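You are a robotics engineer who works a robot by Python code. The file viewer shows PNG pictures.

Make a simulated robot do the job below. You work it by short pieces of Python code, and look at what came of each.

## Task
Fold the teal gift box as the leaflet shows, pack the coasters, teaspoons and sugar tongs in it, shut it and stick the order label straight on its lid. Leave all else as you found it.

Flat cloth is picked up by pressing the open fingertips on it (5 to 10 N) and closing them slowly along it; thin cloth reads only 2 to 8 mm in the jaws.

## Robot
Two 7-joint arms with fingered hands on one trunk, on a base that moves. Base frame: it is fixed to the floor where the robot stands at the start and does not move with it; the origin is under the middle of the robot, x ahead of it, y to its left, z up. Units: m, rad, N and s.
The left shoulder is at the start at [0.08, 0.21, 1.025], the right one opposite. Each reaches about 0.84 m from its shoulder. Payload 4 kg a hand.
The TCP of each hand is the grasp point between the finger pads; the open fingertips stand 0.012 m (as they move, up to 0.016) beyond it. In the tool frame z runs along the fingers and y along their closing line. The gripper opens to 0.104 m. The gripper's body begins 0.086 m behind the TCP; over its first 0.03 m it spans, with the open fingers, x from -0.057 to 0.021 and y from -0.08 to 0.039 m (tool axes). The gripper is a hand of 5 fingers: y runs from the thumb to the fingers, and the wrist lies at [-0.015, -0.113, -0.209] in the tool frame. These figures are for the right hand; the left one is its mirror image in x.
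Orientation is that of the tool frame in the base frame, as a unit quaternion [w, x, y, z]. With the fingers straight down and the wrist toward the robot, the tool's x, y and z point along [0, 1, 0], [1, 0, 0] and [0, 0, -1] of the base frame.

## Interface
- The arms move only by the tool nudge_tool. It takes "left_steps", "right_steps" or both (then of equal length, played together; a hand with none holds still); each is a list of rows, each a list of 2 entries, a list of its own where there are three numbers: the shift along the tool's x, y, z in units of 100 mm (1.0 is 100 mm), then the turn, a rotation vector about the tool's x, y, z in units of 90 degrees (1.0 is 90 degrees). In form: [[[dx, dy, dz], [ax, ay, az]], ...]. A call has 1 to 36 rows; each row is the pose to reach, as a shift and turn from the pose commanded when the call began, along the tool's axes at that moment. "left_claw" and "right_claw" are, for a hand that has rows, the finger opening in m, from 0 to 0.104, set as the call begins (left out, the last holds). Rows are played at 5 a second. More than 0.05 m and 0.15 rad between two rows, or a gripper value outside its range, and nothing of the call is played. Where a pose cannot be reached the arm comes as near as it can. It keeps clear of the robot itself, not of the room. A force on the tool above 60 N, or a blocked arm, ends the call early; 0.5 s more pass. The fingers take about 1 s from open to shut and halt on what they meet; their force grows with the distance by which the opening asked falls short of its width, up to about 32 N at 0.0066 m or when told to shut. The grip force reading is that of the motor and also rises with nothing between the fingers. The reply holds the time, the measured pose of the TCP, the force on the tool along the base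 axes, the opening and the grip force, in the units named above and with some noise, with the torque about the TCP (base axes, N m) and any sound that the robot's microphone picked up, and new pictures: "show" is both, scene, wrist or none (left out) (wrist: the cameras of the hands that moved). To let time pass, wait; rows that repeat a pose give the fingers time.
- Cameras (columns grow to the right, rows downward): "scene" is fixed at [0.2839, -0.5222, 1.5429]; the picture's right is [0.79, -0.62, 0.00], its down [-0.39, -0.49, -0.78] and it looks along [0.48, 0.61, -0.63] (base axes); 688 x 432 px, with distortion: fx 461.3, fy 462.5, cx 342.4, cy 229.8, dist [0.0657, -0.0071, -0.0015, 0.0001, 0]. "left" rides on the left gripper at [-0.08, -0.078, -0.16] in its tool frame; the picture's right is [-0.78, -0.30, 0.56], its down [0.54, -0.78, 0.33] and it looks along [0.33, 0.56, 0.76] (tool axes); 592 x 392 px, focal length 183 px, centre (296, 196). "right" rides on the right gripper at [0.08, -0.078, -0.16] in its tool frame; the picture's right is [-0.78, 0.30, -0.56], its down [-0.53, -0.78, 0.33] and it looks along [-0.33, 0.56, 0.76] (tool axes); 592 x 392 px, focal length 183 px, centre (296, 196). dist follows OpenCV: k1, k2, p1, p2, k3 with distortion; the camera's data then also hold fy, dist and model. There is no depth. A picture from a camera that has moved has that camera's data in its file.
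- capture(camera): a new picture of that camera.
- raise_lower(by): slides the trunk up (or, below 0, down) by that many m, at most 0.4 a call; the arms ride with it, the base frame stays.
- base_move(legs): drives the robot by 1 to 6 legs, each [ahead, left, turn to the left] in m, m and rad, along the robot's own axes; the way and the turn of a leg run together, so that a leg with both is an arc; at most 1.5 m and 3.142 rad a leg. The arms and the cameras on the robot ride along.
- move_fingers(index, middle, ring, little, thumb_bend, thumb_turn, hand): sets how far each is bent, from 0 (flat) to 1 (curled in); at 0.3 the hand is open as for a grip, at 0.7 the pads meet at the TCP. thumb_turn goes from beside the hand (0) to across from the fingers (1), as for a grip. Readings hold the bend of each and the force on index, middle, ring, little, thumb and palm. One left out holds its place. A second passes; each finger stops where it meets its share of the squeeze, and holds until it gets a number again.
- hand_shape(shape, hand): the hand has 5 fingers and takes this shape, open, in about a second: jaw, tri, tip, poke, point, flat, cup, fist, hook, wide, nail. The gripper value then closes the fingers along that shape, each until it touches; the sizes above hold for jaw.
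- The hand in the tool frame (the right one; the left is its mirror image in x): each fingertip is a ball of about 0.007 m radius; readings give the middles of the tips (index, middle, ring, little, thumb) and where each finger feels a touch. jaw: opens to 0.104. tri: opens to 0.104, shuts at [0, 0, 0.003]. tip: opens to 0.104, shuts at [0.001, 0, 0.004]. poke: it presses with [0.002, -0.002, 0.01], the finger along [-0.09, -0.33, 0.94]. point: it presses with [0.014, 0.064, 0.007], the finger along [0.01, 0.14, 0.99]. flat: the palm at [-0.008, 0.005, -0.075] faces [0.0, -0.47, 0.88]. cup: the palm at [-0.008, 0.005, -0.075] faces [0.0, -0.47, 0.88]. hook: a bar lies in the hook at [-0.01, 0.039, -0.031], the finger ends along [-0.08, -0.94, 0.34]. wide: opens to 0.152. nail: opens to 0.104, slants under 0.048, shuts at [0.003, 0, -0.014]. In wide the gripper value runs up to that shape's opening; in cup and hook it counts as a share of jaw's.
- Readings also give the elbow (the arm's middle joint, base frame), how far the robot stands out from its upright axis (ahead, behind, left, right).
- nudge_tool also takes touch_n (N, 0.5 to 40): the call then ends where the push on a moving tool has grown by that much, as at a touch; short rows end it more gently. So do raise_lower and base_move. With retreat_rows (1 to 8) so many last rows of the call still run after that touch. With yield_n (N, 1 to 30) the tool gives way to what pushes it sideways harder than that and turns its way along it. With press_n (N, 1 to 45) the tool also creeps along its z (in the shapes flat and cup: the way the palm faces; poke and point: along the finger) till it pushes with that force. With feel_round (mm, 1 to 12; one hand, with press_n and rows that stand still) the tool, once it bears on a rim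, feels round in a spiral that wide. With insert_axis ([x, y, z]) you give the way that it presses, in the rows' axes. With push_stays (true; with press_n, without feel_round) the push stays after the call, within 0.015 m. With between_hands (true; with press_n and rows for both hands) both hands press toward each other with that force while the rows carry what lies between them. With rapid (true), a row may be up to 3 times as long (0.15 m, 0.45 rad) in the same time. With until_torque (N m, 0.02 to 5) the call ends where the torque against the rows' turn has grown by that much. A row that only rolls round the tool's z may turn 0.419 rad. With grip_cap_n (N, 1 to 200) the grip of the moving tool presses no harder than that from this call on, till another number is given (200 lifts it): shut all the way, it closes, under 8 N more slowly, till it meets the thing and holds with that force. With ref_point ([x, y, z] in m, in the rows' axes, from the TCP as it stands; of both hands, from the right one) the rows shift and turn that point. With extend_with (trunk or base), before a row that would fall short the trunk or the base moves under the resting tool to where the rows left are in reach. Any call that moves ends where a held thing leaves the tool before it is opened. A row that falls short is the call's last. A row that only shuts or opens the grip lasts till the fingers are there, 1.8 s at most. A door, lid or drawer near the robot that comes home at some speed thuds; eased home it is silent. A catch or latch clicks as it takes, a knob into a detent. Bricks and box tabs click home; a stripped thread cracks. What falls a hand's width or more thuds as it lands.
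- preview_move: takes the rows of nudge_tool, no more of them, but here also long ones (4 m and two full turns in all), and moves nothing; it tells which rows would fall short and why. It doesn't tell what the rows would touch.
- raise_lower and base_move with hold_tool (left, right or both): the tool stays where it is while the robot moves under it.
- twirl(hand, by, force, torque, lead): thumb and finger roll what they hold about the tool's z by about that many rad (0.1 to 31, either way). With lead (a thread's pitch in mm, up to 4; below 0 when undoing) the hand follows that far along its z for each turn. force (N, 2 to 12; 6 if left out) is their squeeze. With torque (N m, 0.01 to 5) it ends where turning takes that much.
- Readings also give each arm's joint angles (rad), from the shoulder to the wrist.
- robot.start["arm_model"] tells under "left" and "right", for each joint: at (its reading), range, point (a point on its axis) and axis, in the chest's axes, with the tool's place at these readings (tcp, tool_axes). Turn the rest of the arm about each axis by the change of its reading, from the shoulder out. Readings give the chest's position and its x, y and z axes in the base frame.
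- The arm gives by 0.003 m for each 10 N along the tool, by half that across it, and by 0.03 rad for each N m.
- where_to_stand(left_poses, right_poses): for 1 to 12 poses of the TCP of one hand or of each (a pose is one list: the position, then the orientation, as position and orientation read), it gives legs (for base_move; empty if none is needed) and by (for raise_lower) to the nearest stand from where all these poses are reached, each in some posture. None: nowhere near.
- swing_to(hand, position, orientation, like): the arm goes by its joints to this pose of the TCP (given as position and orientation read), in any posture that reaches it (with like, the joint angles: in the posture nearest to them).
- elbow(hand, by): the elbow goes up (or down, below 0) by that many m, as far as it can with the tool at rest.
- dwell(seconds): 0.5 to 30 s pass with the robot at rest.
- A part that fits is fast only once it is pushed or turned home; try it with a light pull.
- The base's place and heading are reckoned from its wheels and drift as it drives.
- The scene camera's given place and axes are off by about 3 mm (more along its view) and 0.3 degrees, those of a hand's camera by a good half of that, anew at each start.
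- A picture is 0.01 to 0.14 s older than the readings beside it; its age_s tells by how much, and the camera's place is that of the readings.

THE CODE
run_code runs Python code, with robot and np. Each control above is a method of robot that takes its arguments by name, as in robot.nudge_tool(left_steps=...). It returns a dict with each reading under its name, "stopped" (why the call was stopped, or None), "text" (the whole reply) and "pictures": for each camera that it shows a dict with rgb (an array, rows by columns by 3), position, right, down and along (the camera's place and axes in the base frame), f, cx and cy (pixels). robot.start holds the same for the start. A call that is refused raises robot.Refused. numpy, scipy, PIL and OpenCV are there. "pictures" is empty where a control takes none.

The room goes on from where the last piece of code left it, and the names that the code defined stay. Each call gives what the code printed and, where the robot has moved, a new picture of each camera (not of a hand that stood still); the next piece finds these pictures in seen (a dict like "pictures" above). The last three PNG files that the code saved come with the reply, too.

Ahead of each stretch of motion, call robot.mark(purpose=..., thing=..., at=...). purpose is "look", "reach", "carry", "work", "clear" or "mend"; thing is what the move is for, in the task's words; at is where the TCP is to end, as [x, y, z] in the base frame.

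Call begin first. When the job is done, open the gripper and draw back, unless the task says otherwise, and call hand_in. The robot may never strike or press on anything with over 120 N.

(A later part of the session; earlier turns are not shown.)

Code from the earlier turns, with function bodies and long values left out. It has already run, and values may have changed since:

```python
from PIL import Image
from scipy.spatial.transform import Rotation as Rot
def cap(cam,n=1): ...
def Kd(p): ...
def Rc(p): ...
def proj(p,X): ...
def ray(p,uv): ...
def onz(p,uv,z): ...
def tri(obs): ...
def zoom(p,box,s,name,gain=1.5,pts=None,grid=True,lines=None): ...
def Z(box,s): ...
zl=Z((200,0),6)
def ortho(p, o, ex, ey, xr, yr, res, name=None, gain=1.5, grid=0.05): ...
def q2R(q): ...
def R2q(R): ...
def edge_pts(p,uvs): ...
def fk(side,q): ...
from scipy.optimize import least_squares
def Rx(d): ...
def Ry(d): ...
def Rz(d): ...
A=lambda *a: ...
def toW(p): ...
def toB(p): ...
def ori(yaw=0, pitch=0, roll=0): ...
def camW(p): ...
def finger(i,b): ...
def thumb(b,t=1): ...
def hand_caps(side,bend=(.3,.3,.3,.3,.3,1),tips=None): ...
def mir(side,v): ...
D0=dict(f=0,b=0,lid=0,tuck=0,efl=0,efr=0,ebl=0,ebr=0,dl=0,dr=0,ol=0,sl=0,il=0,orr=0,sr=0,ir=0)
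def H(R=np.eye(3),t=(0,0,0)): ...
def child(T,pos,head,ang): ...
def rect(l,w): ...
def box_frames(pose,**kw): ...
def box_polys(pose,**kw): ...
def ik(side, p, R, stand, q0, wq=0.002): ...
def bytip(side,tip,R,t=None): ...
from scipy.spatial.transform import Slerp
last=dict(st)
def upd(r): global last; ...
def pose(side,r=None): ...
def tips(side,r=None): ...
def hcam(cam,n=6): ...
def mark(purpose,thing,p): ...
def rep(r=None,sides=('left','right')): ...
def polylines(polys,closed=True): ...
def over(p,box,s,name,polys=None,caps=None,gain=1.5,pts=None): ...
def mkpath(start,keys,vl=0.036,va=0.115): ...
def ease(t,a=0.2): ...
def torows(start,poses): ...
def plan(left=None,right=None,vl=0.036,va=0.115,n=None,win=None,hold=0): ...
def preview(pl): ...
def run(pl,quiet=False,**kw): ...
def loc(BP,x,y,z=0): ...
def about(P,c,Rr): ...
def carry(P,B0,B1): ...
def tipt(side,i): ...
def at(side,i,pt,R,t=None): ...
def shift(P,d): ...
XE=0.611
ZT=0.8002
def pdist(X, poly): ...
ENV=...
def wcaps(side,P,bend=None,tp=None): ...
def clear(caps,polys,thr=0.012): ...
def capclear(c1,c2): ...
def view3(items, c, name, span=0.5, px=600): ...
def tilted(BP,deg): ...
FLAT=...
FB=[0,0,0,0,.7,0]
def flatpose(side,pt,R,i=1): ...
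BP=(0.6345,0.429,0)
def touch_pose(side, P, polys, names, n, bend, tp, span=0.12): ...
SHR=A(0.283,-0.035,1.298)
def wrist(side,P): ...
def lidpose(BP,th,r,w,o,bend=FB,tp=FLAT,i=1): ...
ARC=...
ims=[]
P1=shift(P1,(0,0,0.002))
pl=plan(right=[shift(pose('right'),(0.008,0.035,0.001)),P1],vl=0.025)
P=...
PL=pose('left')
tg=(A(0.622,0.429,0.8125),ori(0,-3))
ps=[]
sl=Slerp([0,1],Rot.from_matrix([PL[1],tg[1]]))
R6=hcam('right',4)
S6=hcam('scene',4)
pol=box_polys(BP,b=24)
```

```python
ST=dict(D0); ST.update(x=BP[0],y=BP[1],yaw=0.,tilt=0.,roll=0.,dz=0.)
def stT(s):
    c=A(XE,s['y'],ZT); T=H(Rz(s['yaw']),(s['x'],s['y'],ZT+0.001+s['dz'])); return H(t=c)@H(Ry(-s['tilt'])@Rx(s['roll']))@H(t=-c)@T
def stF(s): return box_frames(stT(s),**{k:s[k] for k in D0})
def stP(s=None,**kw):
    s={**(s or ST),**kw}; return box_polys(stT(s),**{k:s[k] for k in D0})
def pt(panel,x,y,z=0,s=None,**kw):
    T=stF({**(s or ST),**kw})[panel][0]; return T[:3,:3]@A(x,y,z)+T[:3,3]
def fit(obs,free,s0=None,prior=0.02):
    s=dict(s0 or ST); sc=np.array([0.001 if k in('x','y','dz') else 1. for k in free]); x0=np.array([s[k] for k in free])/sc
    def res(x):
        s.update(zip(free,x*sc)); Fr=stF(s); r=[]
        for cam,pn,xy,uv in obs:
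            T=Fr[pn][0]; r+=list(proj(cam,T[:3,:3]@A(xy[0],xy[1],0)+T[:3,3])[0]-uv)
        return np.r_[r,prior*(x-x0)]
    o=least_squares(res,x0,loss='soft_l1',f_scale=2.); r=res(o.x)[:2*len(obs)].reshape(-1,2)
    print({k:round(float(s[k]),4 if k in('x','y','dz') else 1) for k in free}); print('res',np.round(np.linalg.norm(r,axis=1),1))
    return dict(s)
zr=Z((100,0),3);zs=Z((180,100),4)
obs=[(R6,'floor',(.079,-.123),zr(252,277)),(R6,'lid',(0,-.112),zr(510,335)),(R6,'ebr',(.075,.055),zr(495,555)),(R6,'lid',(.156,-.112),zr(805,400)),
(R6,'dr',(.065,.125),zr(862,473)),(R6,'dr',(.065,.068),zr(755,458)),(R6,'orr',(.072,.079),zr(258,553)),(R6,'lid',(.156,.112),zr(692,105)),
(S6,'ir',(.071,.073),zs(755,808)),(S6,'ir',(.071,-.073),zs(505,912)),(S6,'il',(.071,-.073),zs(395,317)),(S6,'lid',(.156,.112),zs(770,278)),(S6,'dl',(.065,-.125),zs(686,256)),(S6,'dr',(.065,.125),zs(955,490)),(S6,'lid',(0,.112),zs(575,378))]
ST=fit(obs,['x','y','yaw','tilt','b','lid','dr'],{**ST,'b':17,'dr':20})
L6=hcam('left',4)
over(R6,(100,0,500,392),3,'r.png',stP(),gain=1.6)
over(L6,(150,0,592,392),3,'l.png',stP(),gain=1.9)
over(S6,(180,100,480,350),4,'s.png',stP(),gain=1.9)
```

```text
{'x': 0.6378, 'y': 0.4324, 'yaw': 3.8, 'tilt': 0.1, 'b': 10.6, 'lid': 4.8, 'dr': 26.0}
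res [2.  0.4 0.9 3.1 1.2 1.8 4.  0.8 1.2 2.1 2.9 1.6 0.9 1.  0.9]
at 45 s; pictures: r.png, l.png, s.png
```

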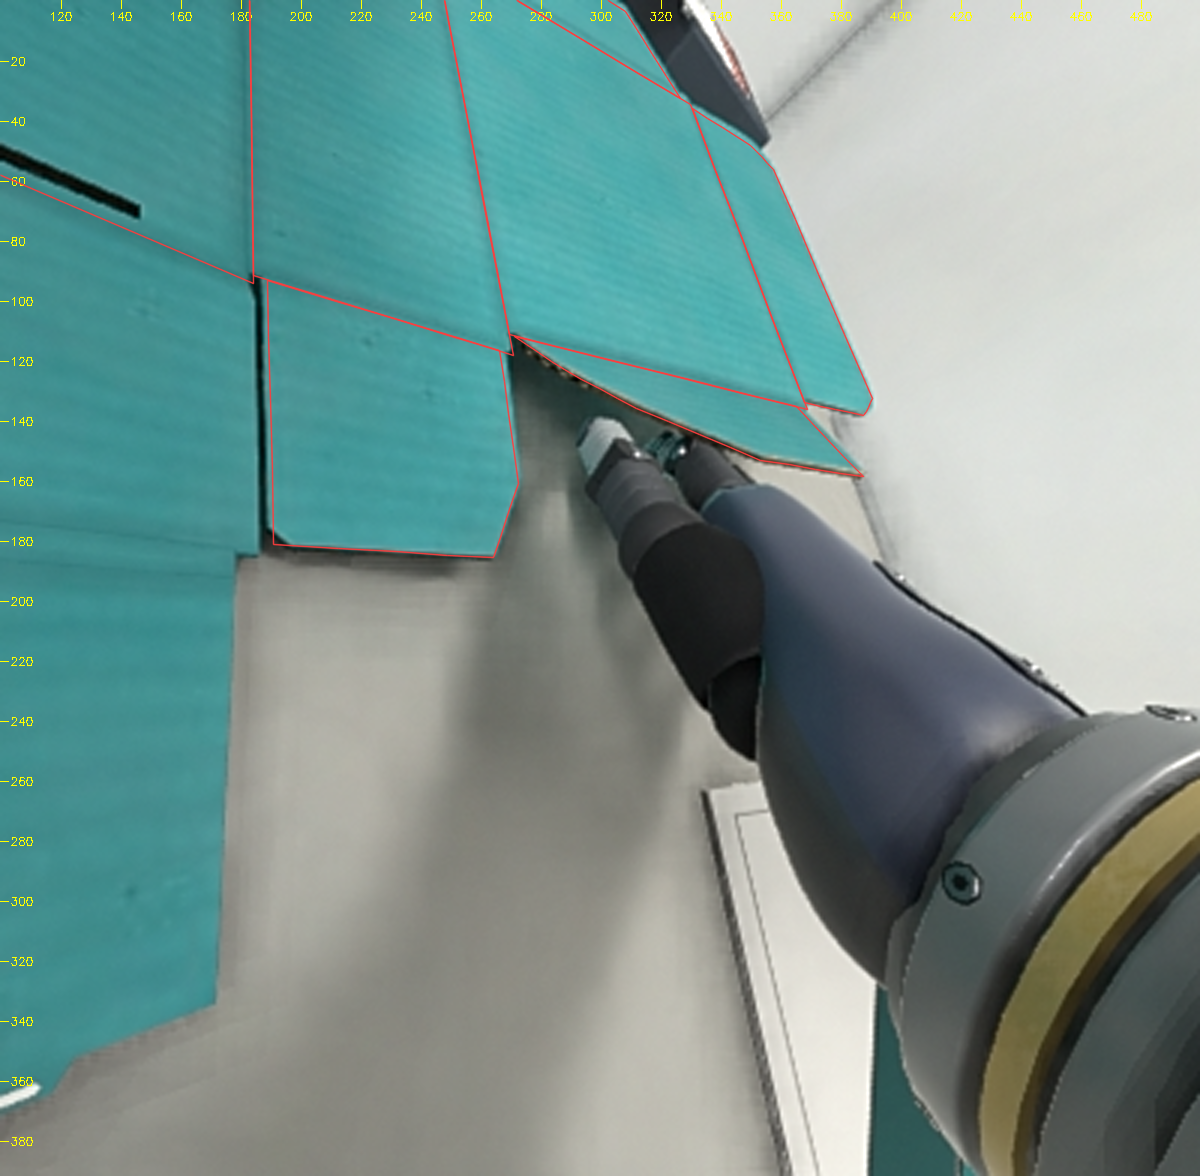

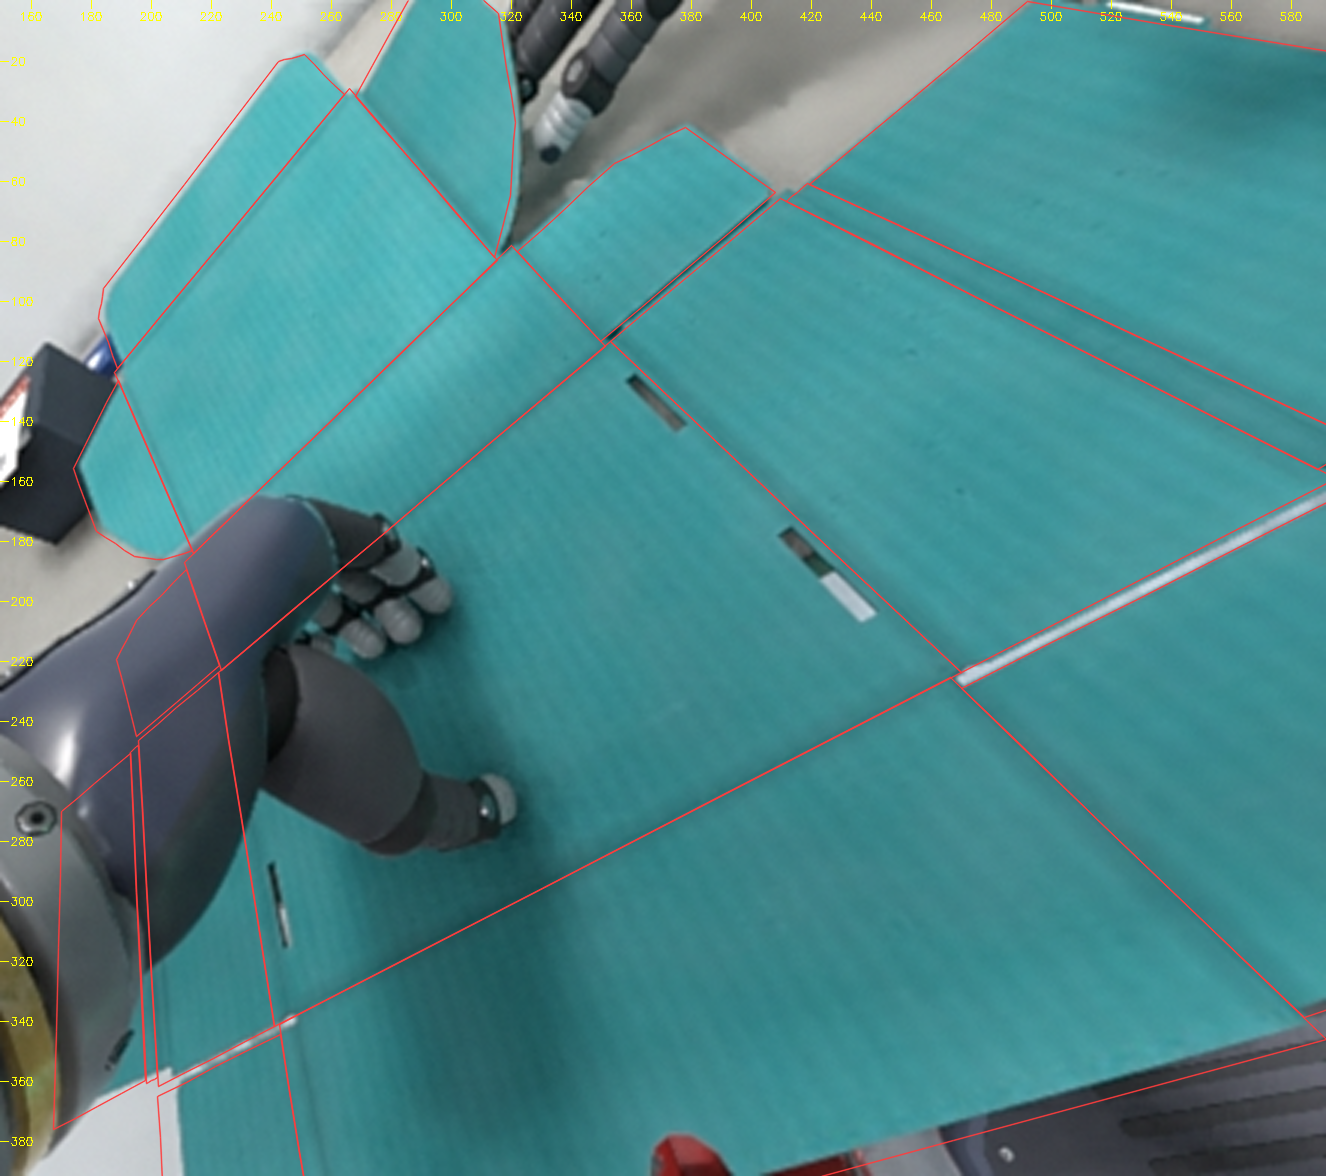

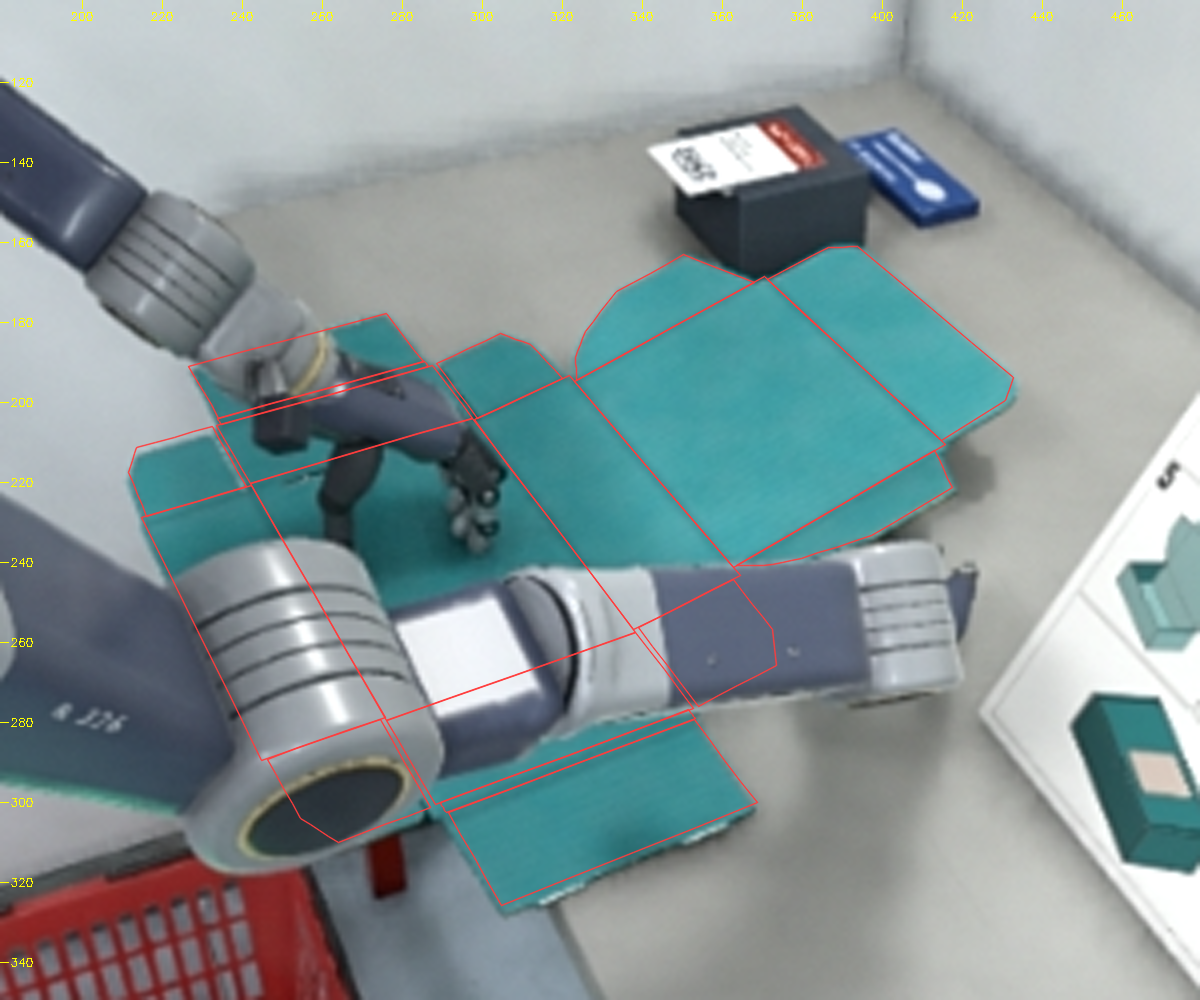

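```python
PL=pose('left')
mark('work','teal gift box floor',PL[0])
run({'left':[PL]*3},press_n=14)
mark('reach','teal gift box lid',pose('right')[0])
upd(robot.raise_lower(by=-0.1,hold_tool='both')); rep()
print(toW(last['chest position']),toW(last['left_elbow']),toW(last['right_elbow']))
```

```text
t 46.4 stopped: None []
left p [0.6244 0.4281 0.815 ] F [ 0.4  0.7 12. ] ff [4.0, 7.3, 0.0, 0.1, 0.1, 0.0] bend [0.44, 0.47, 0.46, 0.46, 0.45, 0.99] w 0.065 q [ 1.3   1.06 -2.28  1.72  0.15 -0.72  1.27]
["left joints allow a turn about the tool's z of: [5.76, -2.618]"]
 err left [ 1.7 -0.4 -1.3] mm [ 0.  -0.3 -0.1] rows 3
t 48.6 stopped: None []
left p [0.6238 0.4278 0.8154] F [-1.6  0.6 11.1] ff [0.5, 11.5, 0.0, 0.1, 0.0, 0.0] bend [0.46, 0.46, 0.46, 0.46, 0.45, 0.99] w 0.0638 q [ 1.29  1.31 -2.15  1.99  0.41 -0.86  1.23]
right p [0.8342 0.2158 0.7848] F [ 0.1  0.8 -2.3] ff [1.9, 0.1, 0.1, 0.0, 0.1, 0.0] bend [0.0, 0.0, 0.0, 0.05, 0.7, 0.0] w 0.0 q [-0.45  0.77  0.4   0.81  0.34 -0.99 -1.14]
[0.2033 0.1728 1.199 ] [0.3487 0.6708 1.13  ] [0.4536 0.0569 0.9688]
at 49 s; pictures: scene, right
```

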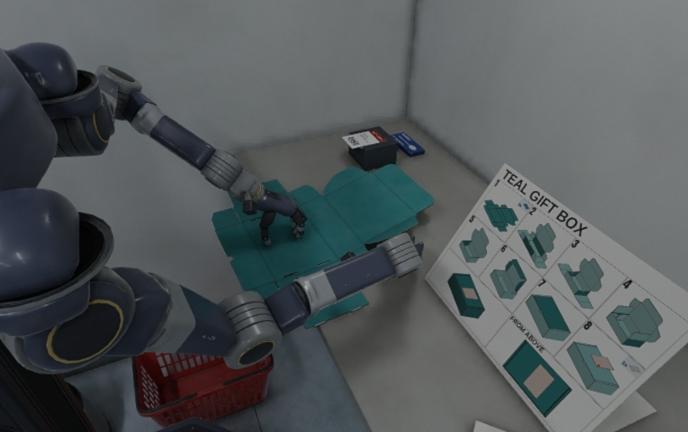

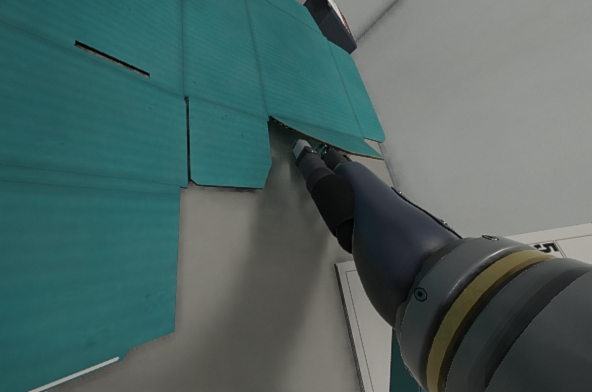

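```python
SHR=A(0.283,-0.035,1.198);SHL=A(0.283,0.386,1.198);STAND=(0.204,0.175,0.2,1.198)
def lidpose(s,r,w,o,bend=FB,tp=FLAT,i=1,names=('b','lid','dr','ebr')):
    Fr=stF(s); T=Fr['b'][0] if r<0.074 else Fr['lid'][0]; rr=r if r<0.074 else r-0.074
    R=ori(o[0]+s['yaw'],o[1],o[2]); X=T[:3,:3]@A(rr,-0.112-w,0)+T[:3,3]
    P,who,Xc=touch_pose('right',(X-R@tp[i],R),stP(s),list(names),T[:3,2],bend,tp)
    l=Fr['b'][0]; lc=l[:3,:3].T@(Xc-l[:3,3])
    return P,who,(lc[0],-0.112-lc[1])
def chk(side,P,s,bend=None,tp=None,thr=0.008):
    C=wcaps(side,P,bend,tp)
    q,e,pts=ik(side,P[0],P[1],STAND,np.array(last[side+'_joint angles']))
    return clear(C,{**ENV,**stP(s)},thr),np.round(q,2),round(e,4)
ARC=[(12,5,28,0.17,0.015,(62,26,-8)),(14,6,24,0.165,-0.025,(68,31,-10)),(24,9,15,0.16,-0.04,(74,33,-14)),(36,10,15,0.155,-0.055,(80,33,-12)),(48,10,15,0.15,-0.07,(86,30,-6)),(60,8,15,0.135,-0.08,(90,26,0))]
ims=[];KR=[]
for b_,l_,d_,r_,w_,o in ARC:
    s={**ST,'b':b_,'lid':l_,'dr':d_}
    P,who,rw=lidpose(s,r_,w_,o); KR.append(P)
    print(b_,who,np.round(rw,3),*chk('right',P,s,FB,FLAT),P[0]+P[1]@FLAT[1])
    if b_ in(14,60): ims.append(view3([wcaps('right',P,FB,FLAT),wcaps('left',pose('left')),ENV,stP(s)],A(0.74,0.28,0.92),None))
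Image.fromarray(np.vstack(ims)).save('s.png')
print(tips('right'))
```

```text
12 f0/dr [0.145 0.014] {'f0/dr': 0, 'th/dr': 2, 'f1/dr': 5, 'f0/lid': 7} [-0.36  0.85  0.6   0.48  0.75 -0.92 -1.77] 0.0 [0.8905 0.3218 0.8394]
14 f0/dr [0.133 0.002] {'f0/dr': 0, 'f0/lid': 0, 'th/dr': 0, 'f1/lid': 2, 'f1/dr': 2, 'th/lid': 3, 'palm/dr': 6} [-0.27  1.01  0.77  0.05  0.75 -0.84 -2.14] 0.0117 [0.8858 0.3616 0.8328]
24 th/dr [0.099 0.001] {'th/dr': 0, 'th/lid': 0, 'palm/dr': 3, 'f0/dr': 4, 'f0/lid': 4} [-0.27  1.04  0.77  0.05  0.75 -0.92 -2.21] 0.0208 [0.8767 0.376  0.854 ]
36 th/lid [ 0.105 -0.007] {'th/lid': 0, 'th/dr': 1} [-0.28  1.08  0.73  0.05  0.71 -1.   -2.13] 0.0279 [0.8657 0.3903 0.8749]
48 th/lid [ 0.117 -0.016] {'th/lid': 0, 'th/dr': 3} [-0.29  1.14  0.66  0.05  0.64 -1.09 -1.96] 0.0328 [0.853  0.4045 0.8935]
60 th/lid [ 0.12  -0.023] {'th/lid': 0, 'th/dr': 6} [-0.31  1.18  0.61  0.05  0.58 -1.18 -1.8 ] 0.03 [0.8315 0.4131 0.9007]
[[0.8662 0.3051 0.8204]
 [0.89   0.3022 0.82  ]
 [0.9038 0.284  0.8255]
 [0.9089 0.2506 0.8324]
 [0.8169 0.2824 0.8334]]
at 49 s; pictures: s.png
```

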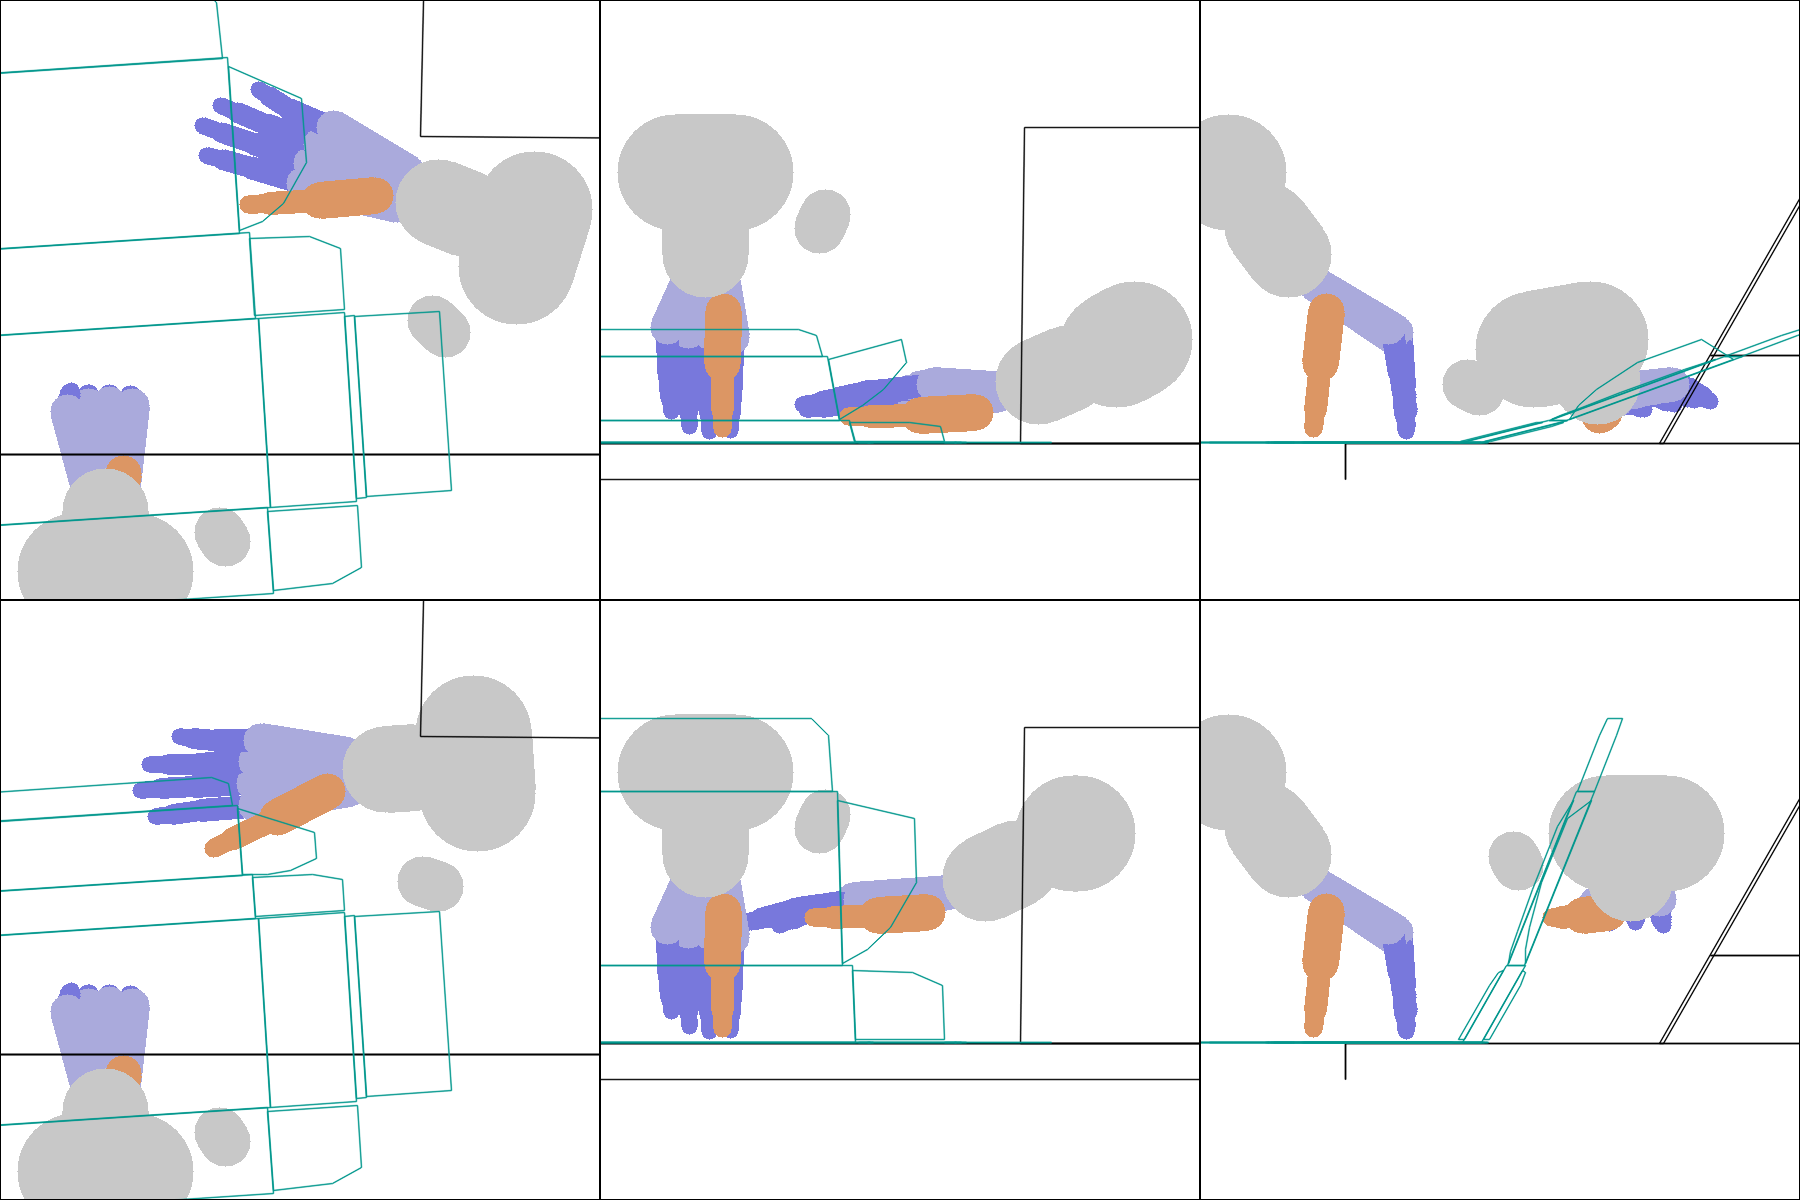

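```python
ARC=[(12,5,28,0.168,0.015,(58,24,-8)),(14,6,24,0.16,-0.025,(61,29,-10)),(24,8,15,0.15,-0.045,(65,30,-10)),(36,6,15,0.135,-0.06,(70,29,-6)),(48,4,15,0.115,-0.07,(75,26,0))]
ims=[];KR=[]
for b_,l_,d_,r_,w_,o in ARC:
    s={**ST,'b':b_,'lid':l_,'dr':d_}
    P,who,rw=lidpose(s,r_,w_,o); KR.append(P)
    print(b_,who,np.round(rw,3),*chk('right',P,s,FB,FLAT,0.012),P[0]+P[1]@FLAT[1])
    if b_ in(24,48): ims.append(view3([wcaps('right',P,FB,FLAT),wcaps('left',pose('left')),ENV,stP(s)],A(0.74,0.28,0.92),None))
Image.fromarray(np.vstack(ims)).save('s.png')
preview(plan(right=KR,vl=0.02))
zoom(L6,(260,0,420,80),8,'l.png',2.0)
```

```text
12 th/dr [0.095 0.036] {'th/dr': 0, 'f0/dr': 3, 'f0/lid': 6, 'f1/dr': 7, 'f1/lid': 11} [-0.43  0.77  0.55  0.63  0.73 -0.87 -1.61] 0.0 [0.8899 0.3217 0.8347]
14 th/dr [0.09 0.  ] {'th/dr': 0, 'th/lid': 0, 'th/ebr': 1, 'f0/dr': 2, 'f0/lid': 2, 'palm/dr': 3, 'f1/dr': 4, 'th/table': 5, 'f1/lid': 5, 'th/b': 8, 'f2/dr': 11} [-0.41  0.88  0.69  0.33  0.83 -0.78 -1.97] 0.0001 [0.8833 0.3614 0.8252]
24 palm/dr [0.103 0.033] {'palm/dr': 0, 'th/lid': 2, 'th/dr': 2, 'th/ebr': 3, 'th/b': 6, 'f0/dr': 7, 'f0/lid': 7, 'f1/dr': 11} [-0.38  0.95  0.73  0.21  0.8  -0.81 -2.03] 0.0001 [0.8748 0.3809 0.8368]
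36 th/lid [ 0.082 -0.007] {'th/lid': 0, 'th/dr': 0, 'palm/dr': 2, 'th/b': 3, 'th/ebr': 4, 'f0/dr': 9, 'f0/lid': 9, 'palm/lid': 11} [-0.36  1.    0.7   0.15  0.73 -0.88 -1.94] 0.0001 [0.8594 0.3949 0.8477]
48 th/lid [ 0.08  -0.011] {'th/lid': 0, 'th/dr': 1, 'th/b': 1, 'th/ebr': 6, 'palm/dr': 8, 'palm/lid': 10} [-0.33  1.08  0.67  0.05  0.64 -0.96 -1.81] 0.0013 [0.8425 0.4038 0.8509]
every row is in reach
right fingertips at the last pose, as now bent (base frame): [[0.891, 0.183, 0.854], [0.915, 0.183, 0.853], [0.931, 0.165, 0.853], [0.94, 0.132, 0.848], [0.845, 0.154, 0.855]]
at 49 s; pictures: scene, s.png, l.png
```

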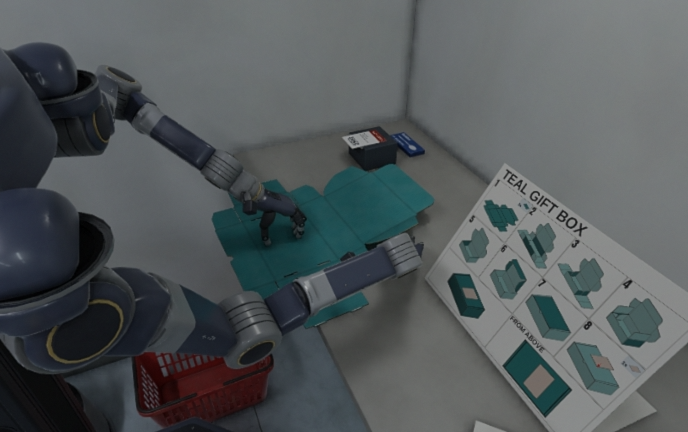

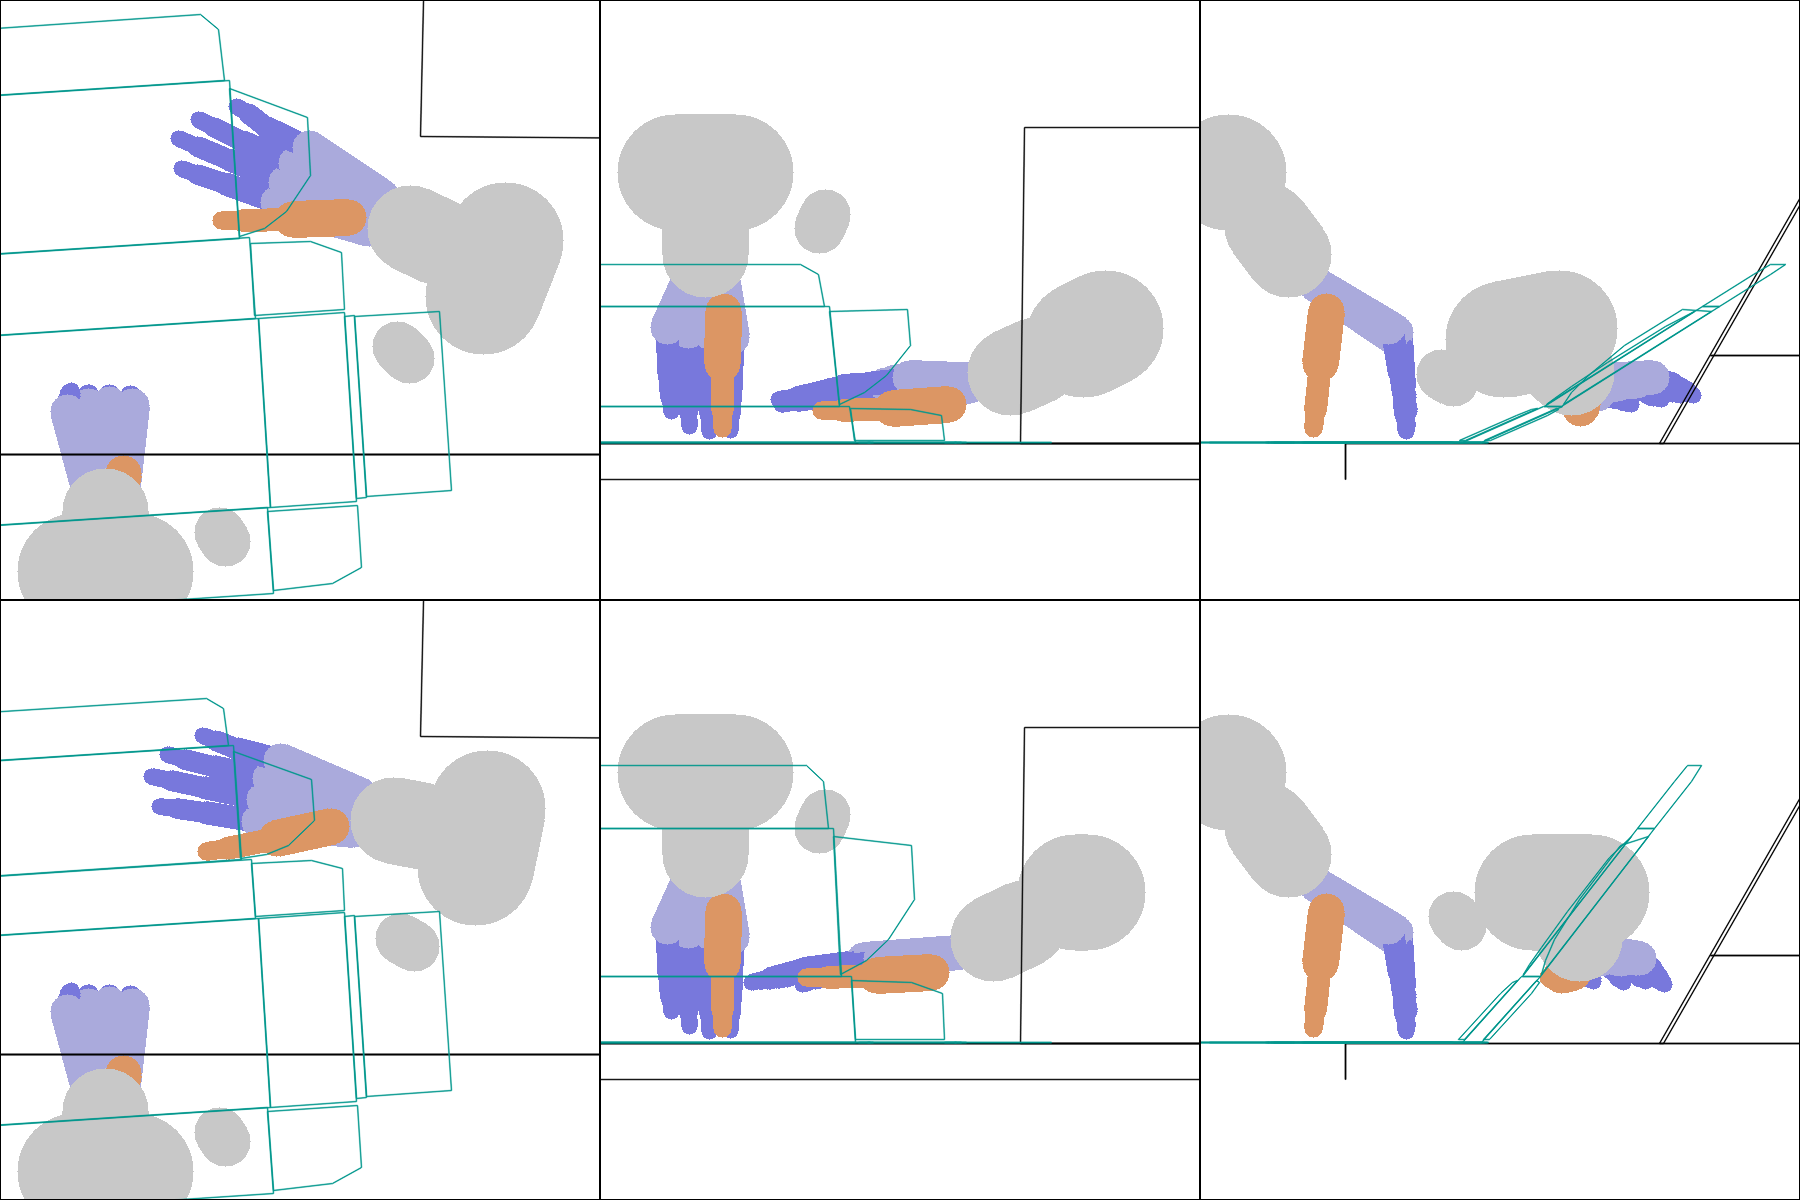

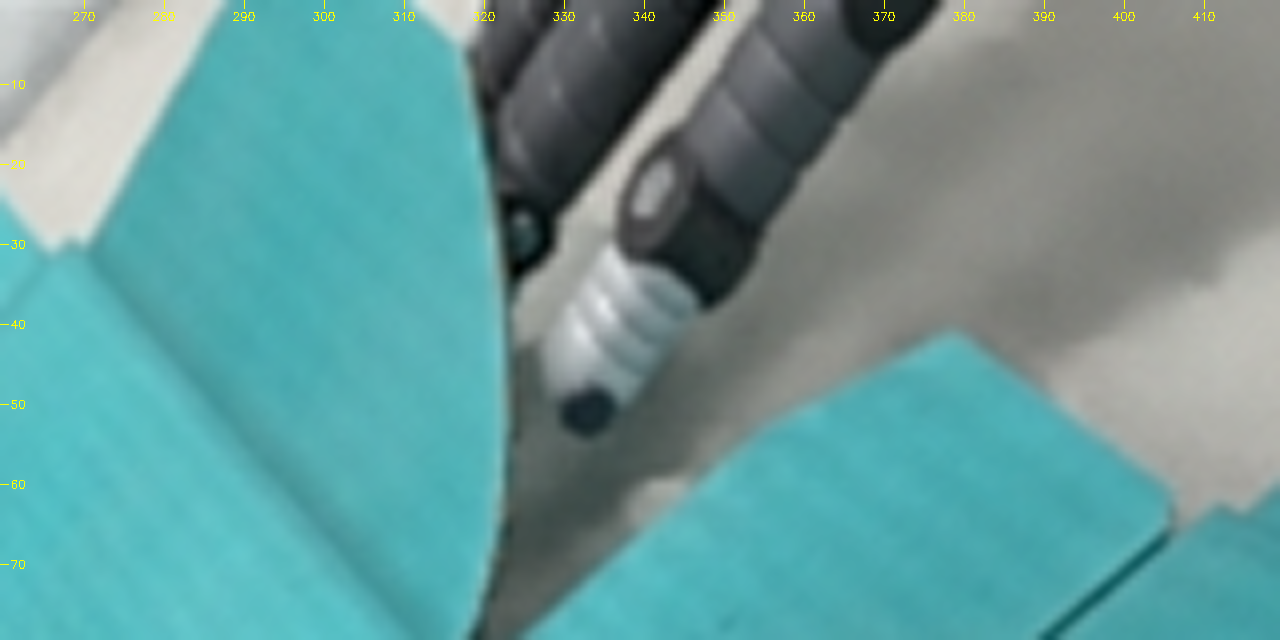

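```python
ARC=[(12,5,28,0.172,0.028,(58,25,-22)),(17,7,24,0.17,-0.003,(59,30,-25)),(23,9,18,0.162,-0.035,(62,31,-24)),(32,8,15,0.145,-0.058,(67,30,-14)),(42,5,15,0.125,-0.07,(72,27,-4))]
ims=[];KR=[]
for b_,l_,d_,r_,w_,o in ARC:
    s={**ST,'b':b_,'lid':l_,'dr':d_}
    P,who,rw=lidpose(s,r_,w_,o); KR.append(P)
    print(b_,who,np.round(rw,3),*chk('right',P,s,FB,FLAT,0.012),P[0]+P[1]@FLAT[1],P[0]+P[1]@FLAT[4])
preview(plan(right=KR,vl=0.02))
```

```text
12 f1/dr [0.147 0.063] {'f1/dr': 0, 'f0/dr': 1, 'f2/dr': 5, 'th/dr': 9} [-0.45  0.68  0.49  0.78  0.78 -0.79 -1.77] 0.0 [0.8903 0.3087 0.8499] [0.8189 0.282  0.8353]
17 f1/dr [0.148 0.034] {'f1/dr': 0, 'f0/dr': 1, 'f0/lid': 2, 'f2/dr': 3, 'f1/lid': 3, 'th/dr': 5, 'palm/dr': 9, 'f3/dr': 9, 'f2/lid': 10} [-0.48  0.74  0.6   0.62  0.92 -0.74 -2.06] 0.0001 [0.887  0.3396 0.8508] [0.8186 0.3101 0.829 ]
23 palm/dr [0.125 0.048] {'palm/dr': 0, 'f0/dr': 6, 'f0/lid': 6, 'f1/dr': 7, 'f1/lid': 7, 'th/dr': 8, 'th/lid': 8, 'th/ebr': 9, 'f2/dr': 11} [-0.47  0.84  0.68  0.43  0.92 -0.74 -2.19] 0.0001 [0.8824 0.3714 0.8479] [0.8157 0.3383 0.826 ]
32 palm/dr [0.101 0.037] {'palm/dr': 0, 'th/lid': 3, 'th/dr': 3, 'th/ebr': 6, 'th/b': 7, 'f0/dr': 7, 'f0/lid': 7, 'palm/lid': 9} [-0.43  0.93  0.69  0.28  0.81 -0.82 -2.04] 0.0001 [0.868  0.3935 0.8495] [0.8013 0.3558 0.8372]
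42 th/lid [ 0.08  -0.015] {'th/lid': 0, 'th/dr': 1, 'th/b': 2, 'palm/dr': 3, 'th/ebr': 3, 'palm/lid': 6, 'f0/dr': 9, 'f0/lid': 9} [-0.38  1.02  0.67  0.16  0.69 -0.91 -1.85] 0.0001 [0.8511 0.4044 0.849 ] [0.7864 0.3615 0.8487]
every row is in reach
right fingertips at the last pose, as now bent (base frame): [[0.899, 0.183, 0.85], [0.923, 0.181, 0.851], [0.938, 0.163, 0.853], [0.945, 0.129, 0.849], [0.852, 0.156, 0.849]]
at 49 s; pictures: scene
```

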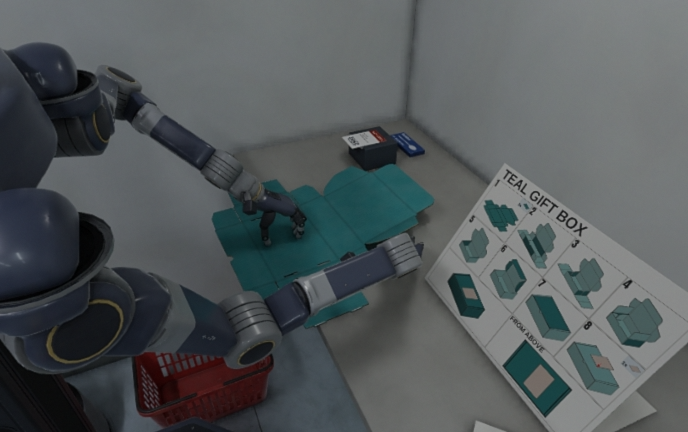

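```python
PL=pose('left')
mark('work','teal gift box back wall',KR[2][0])
run({'left':[PL]*3},press_n=18,push_stays=True)
run(plan(right=KR[:3],vl=0.018,va=0.09)); rep(sides=['left'])
def look(s=None,rb=(0,0,592,392),lb=(0,0,592,392),sb=(150,60,480,360),n=4,rs=2.5,ls=2.5,ss=4,pts=None):
    global Rn,Ln,Sn,zr,zl,zs
    Rn,Ln,Sn=hcam('right',n),hcam('left',n),hcam('scene',n)
    show(s,rb,lb,sb,rs,ls,ss,pts)
def show(s=None,rb=(0,0,592,392),lb=(0,0,592,392),sb=(150,60,480,360),rs=2.5,ls=2.5,ss=4,pts=None):
    global zr,zl,zs
    pol=stP(s) if s is not False else None
    over(Rn,rb,rs,'r.png',pol,gain=1.6,pts=pts);over(Ln,lb,ls,'l.png',pol,gain=1.9,pts=pts);over(Sn,sb,ss,'s.png',pol,gain=1.9,pts=pts)
    zr,zl,zs=Z(rb,rs),Z(lb,ls),Z(sb,ss)
look({**ST,'b':23,'lid':9,'dr':18})
```

```text
t 49.7 stopped: None []
left p [0.6246 0.4279 0.8146] F [-2.7  1.  18.1] ff [5.8, 11.5, 0.0, 0.0, 0.4, 0.0] bend [0.46, 0.47, 0.46, 0.46, 0.45, 0.99] w 0.0628 q [ 1.3   1.3  -2.15  1.99  0.39 -0.86  1.24]
["left joints allow a turn about the tool's z of: [0.698, -2.094]"]
 err left [ 0.8  0.1 -0.8] mm [-0.1 -0.5  0.1] rows 3
t 52.4 stopped: None []
right p [0.8661 0.2916 0.7793] F [ 1.6 -1.8 -3.7] ff [0.0, 2.5, 0.0, 0.0, 0.0, 1.2] bend [0.0, 0.0, 0.0, 0.02, 0.7, 0.0] w 0.0 q [-0.44  0.82  0.5   0.43  1.07 -0.71 -2.17]
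["right joints allow a turn about the tool's z of: [1.222, -0.349]"]
 err right [0.1 1.6 0.6] mm [ 0.5 -0.2 -0.1] rows 11
t 52.4 stopped: None []
left p [0.6243 0.4277 0.815 ] F [-3.9  1.3 19.5] ff [1.5, 17.3, 0.1, 0.0, 0.0, 0.0] bend [0.46, 0.46, 0.46, 0.46, 0.45, 0.99] w 0.064 q [ 1.3   1.3  -2.15  1.99  0.39 -0.86  1.24]
["right joints allow a turn about the tool's z of: [1.222, -0.349]"]
at 52 s; pictures: scene, right, r.png, l.png, s.png
```

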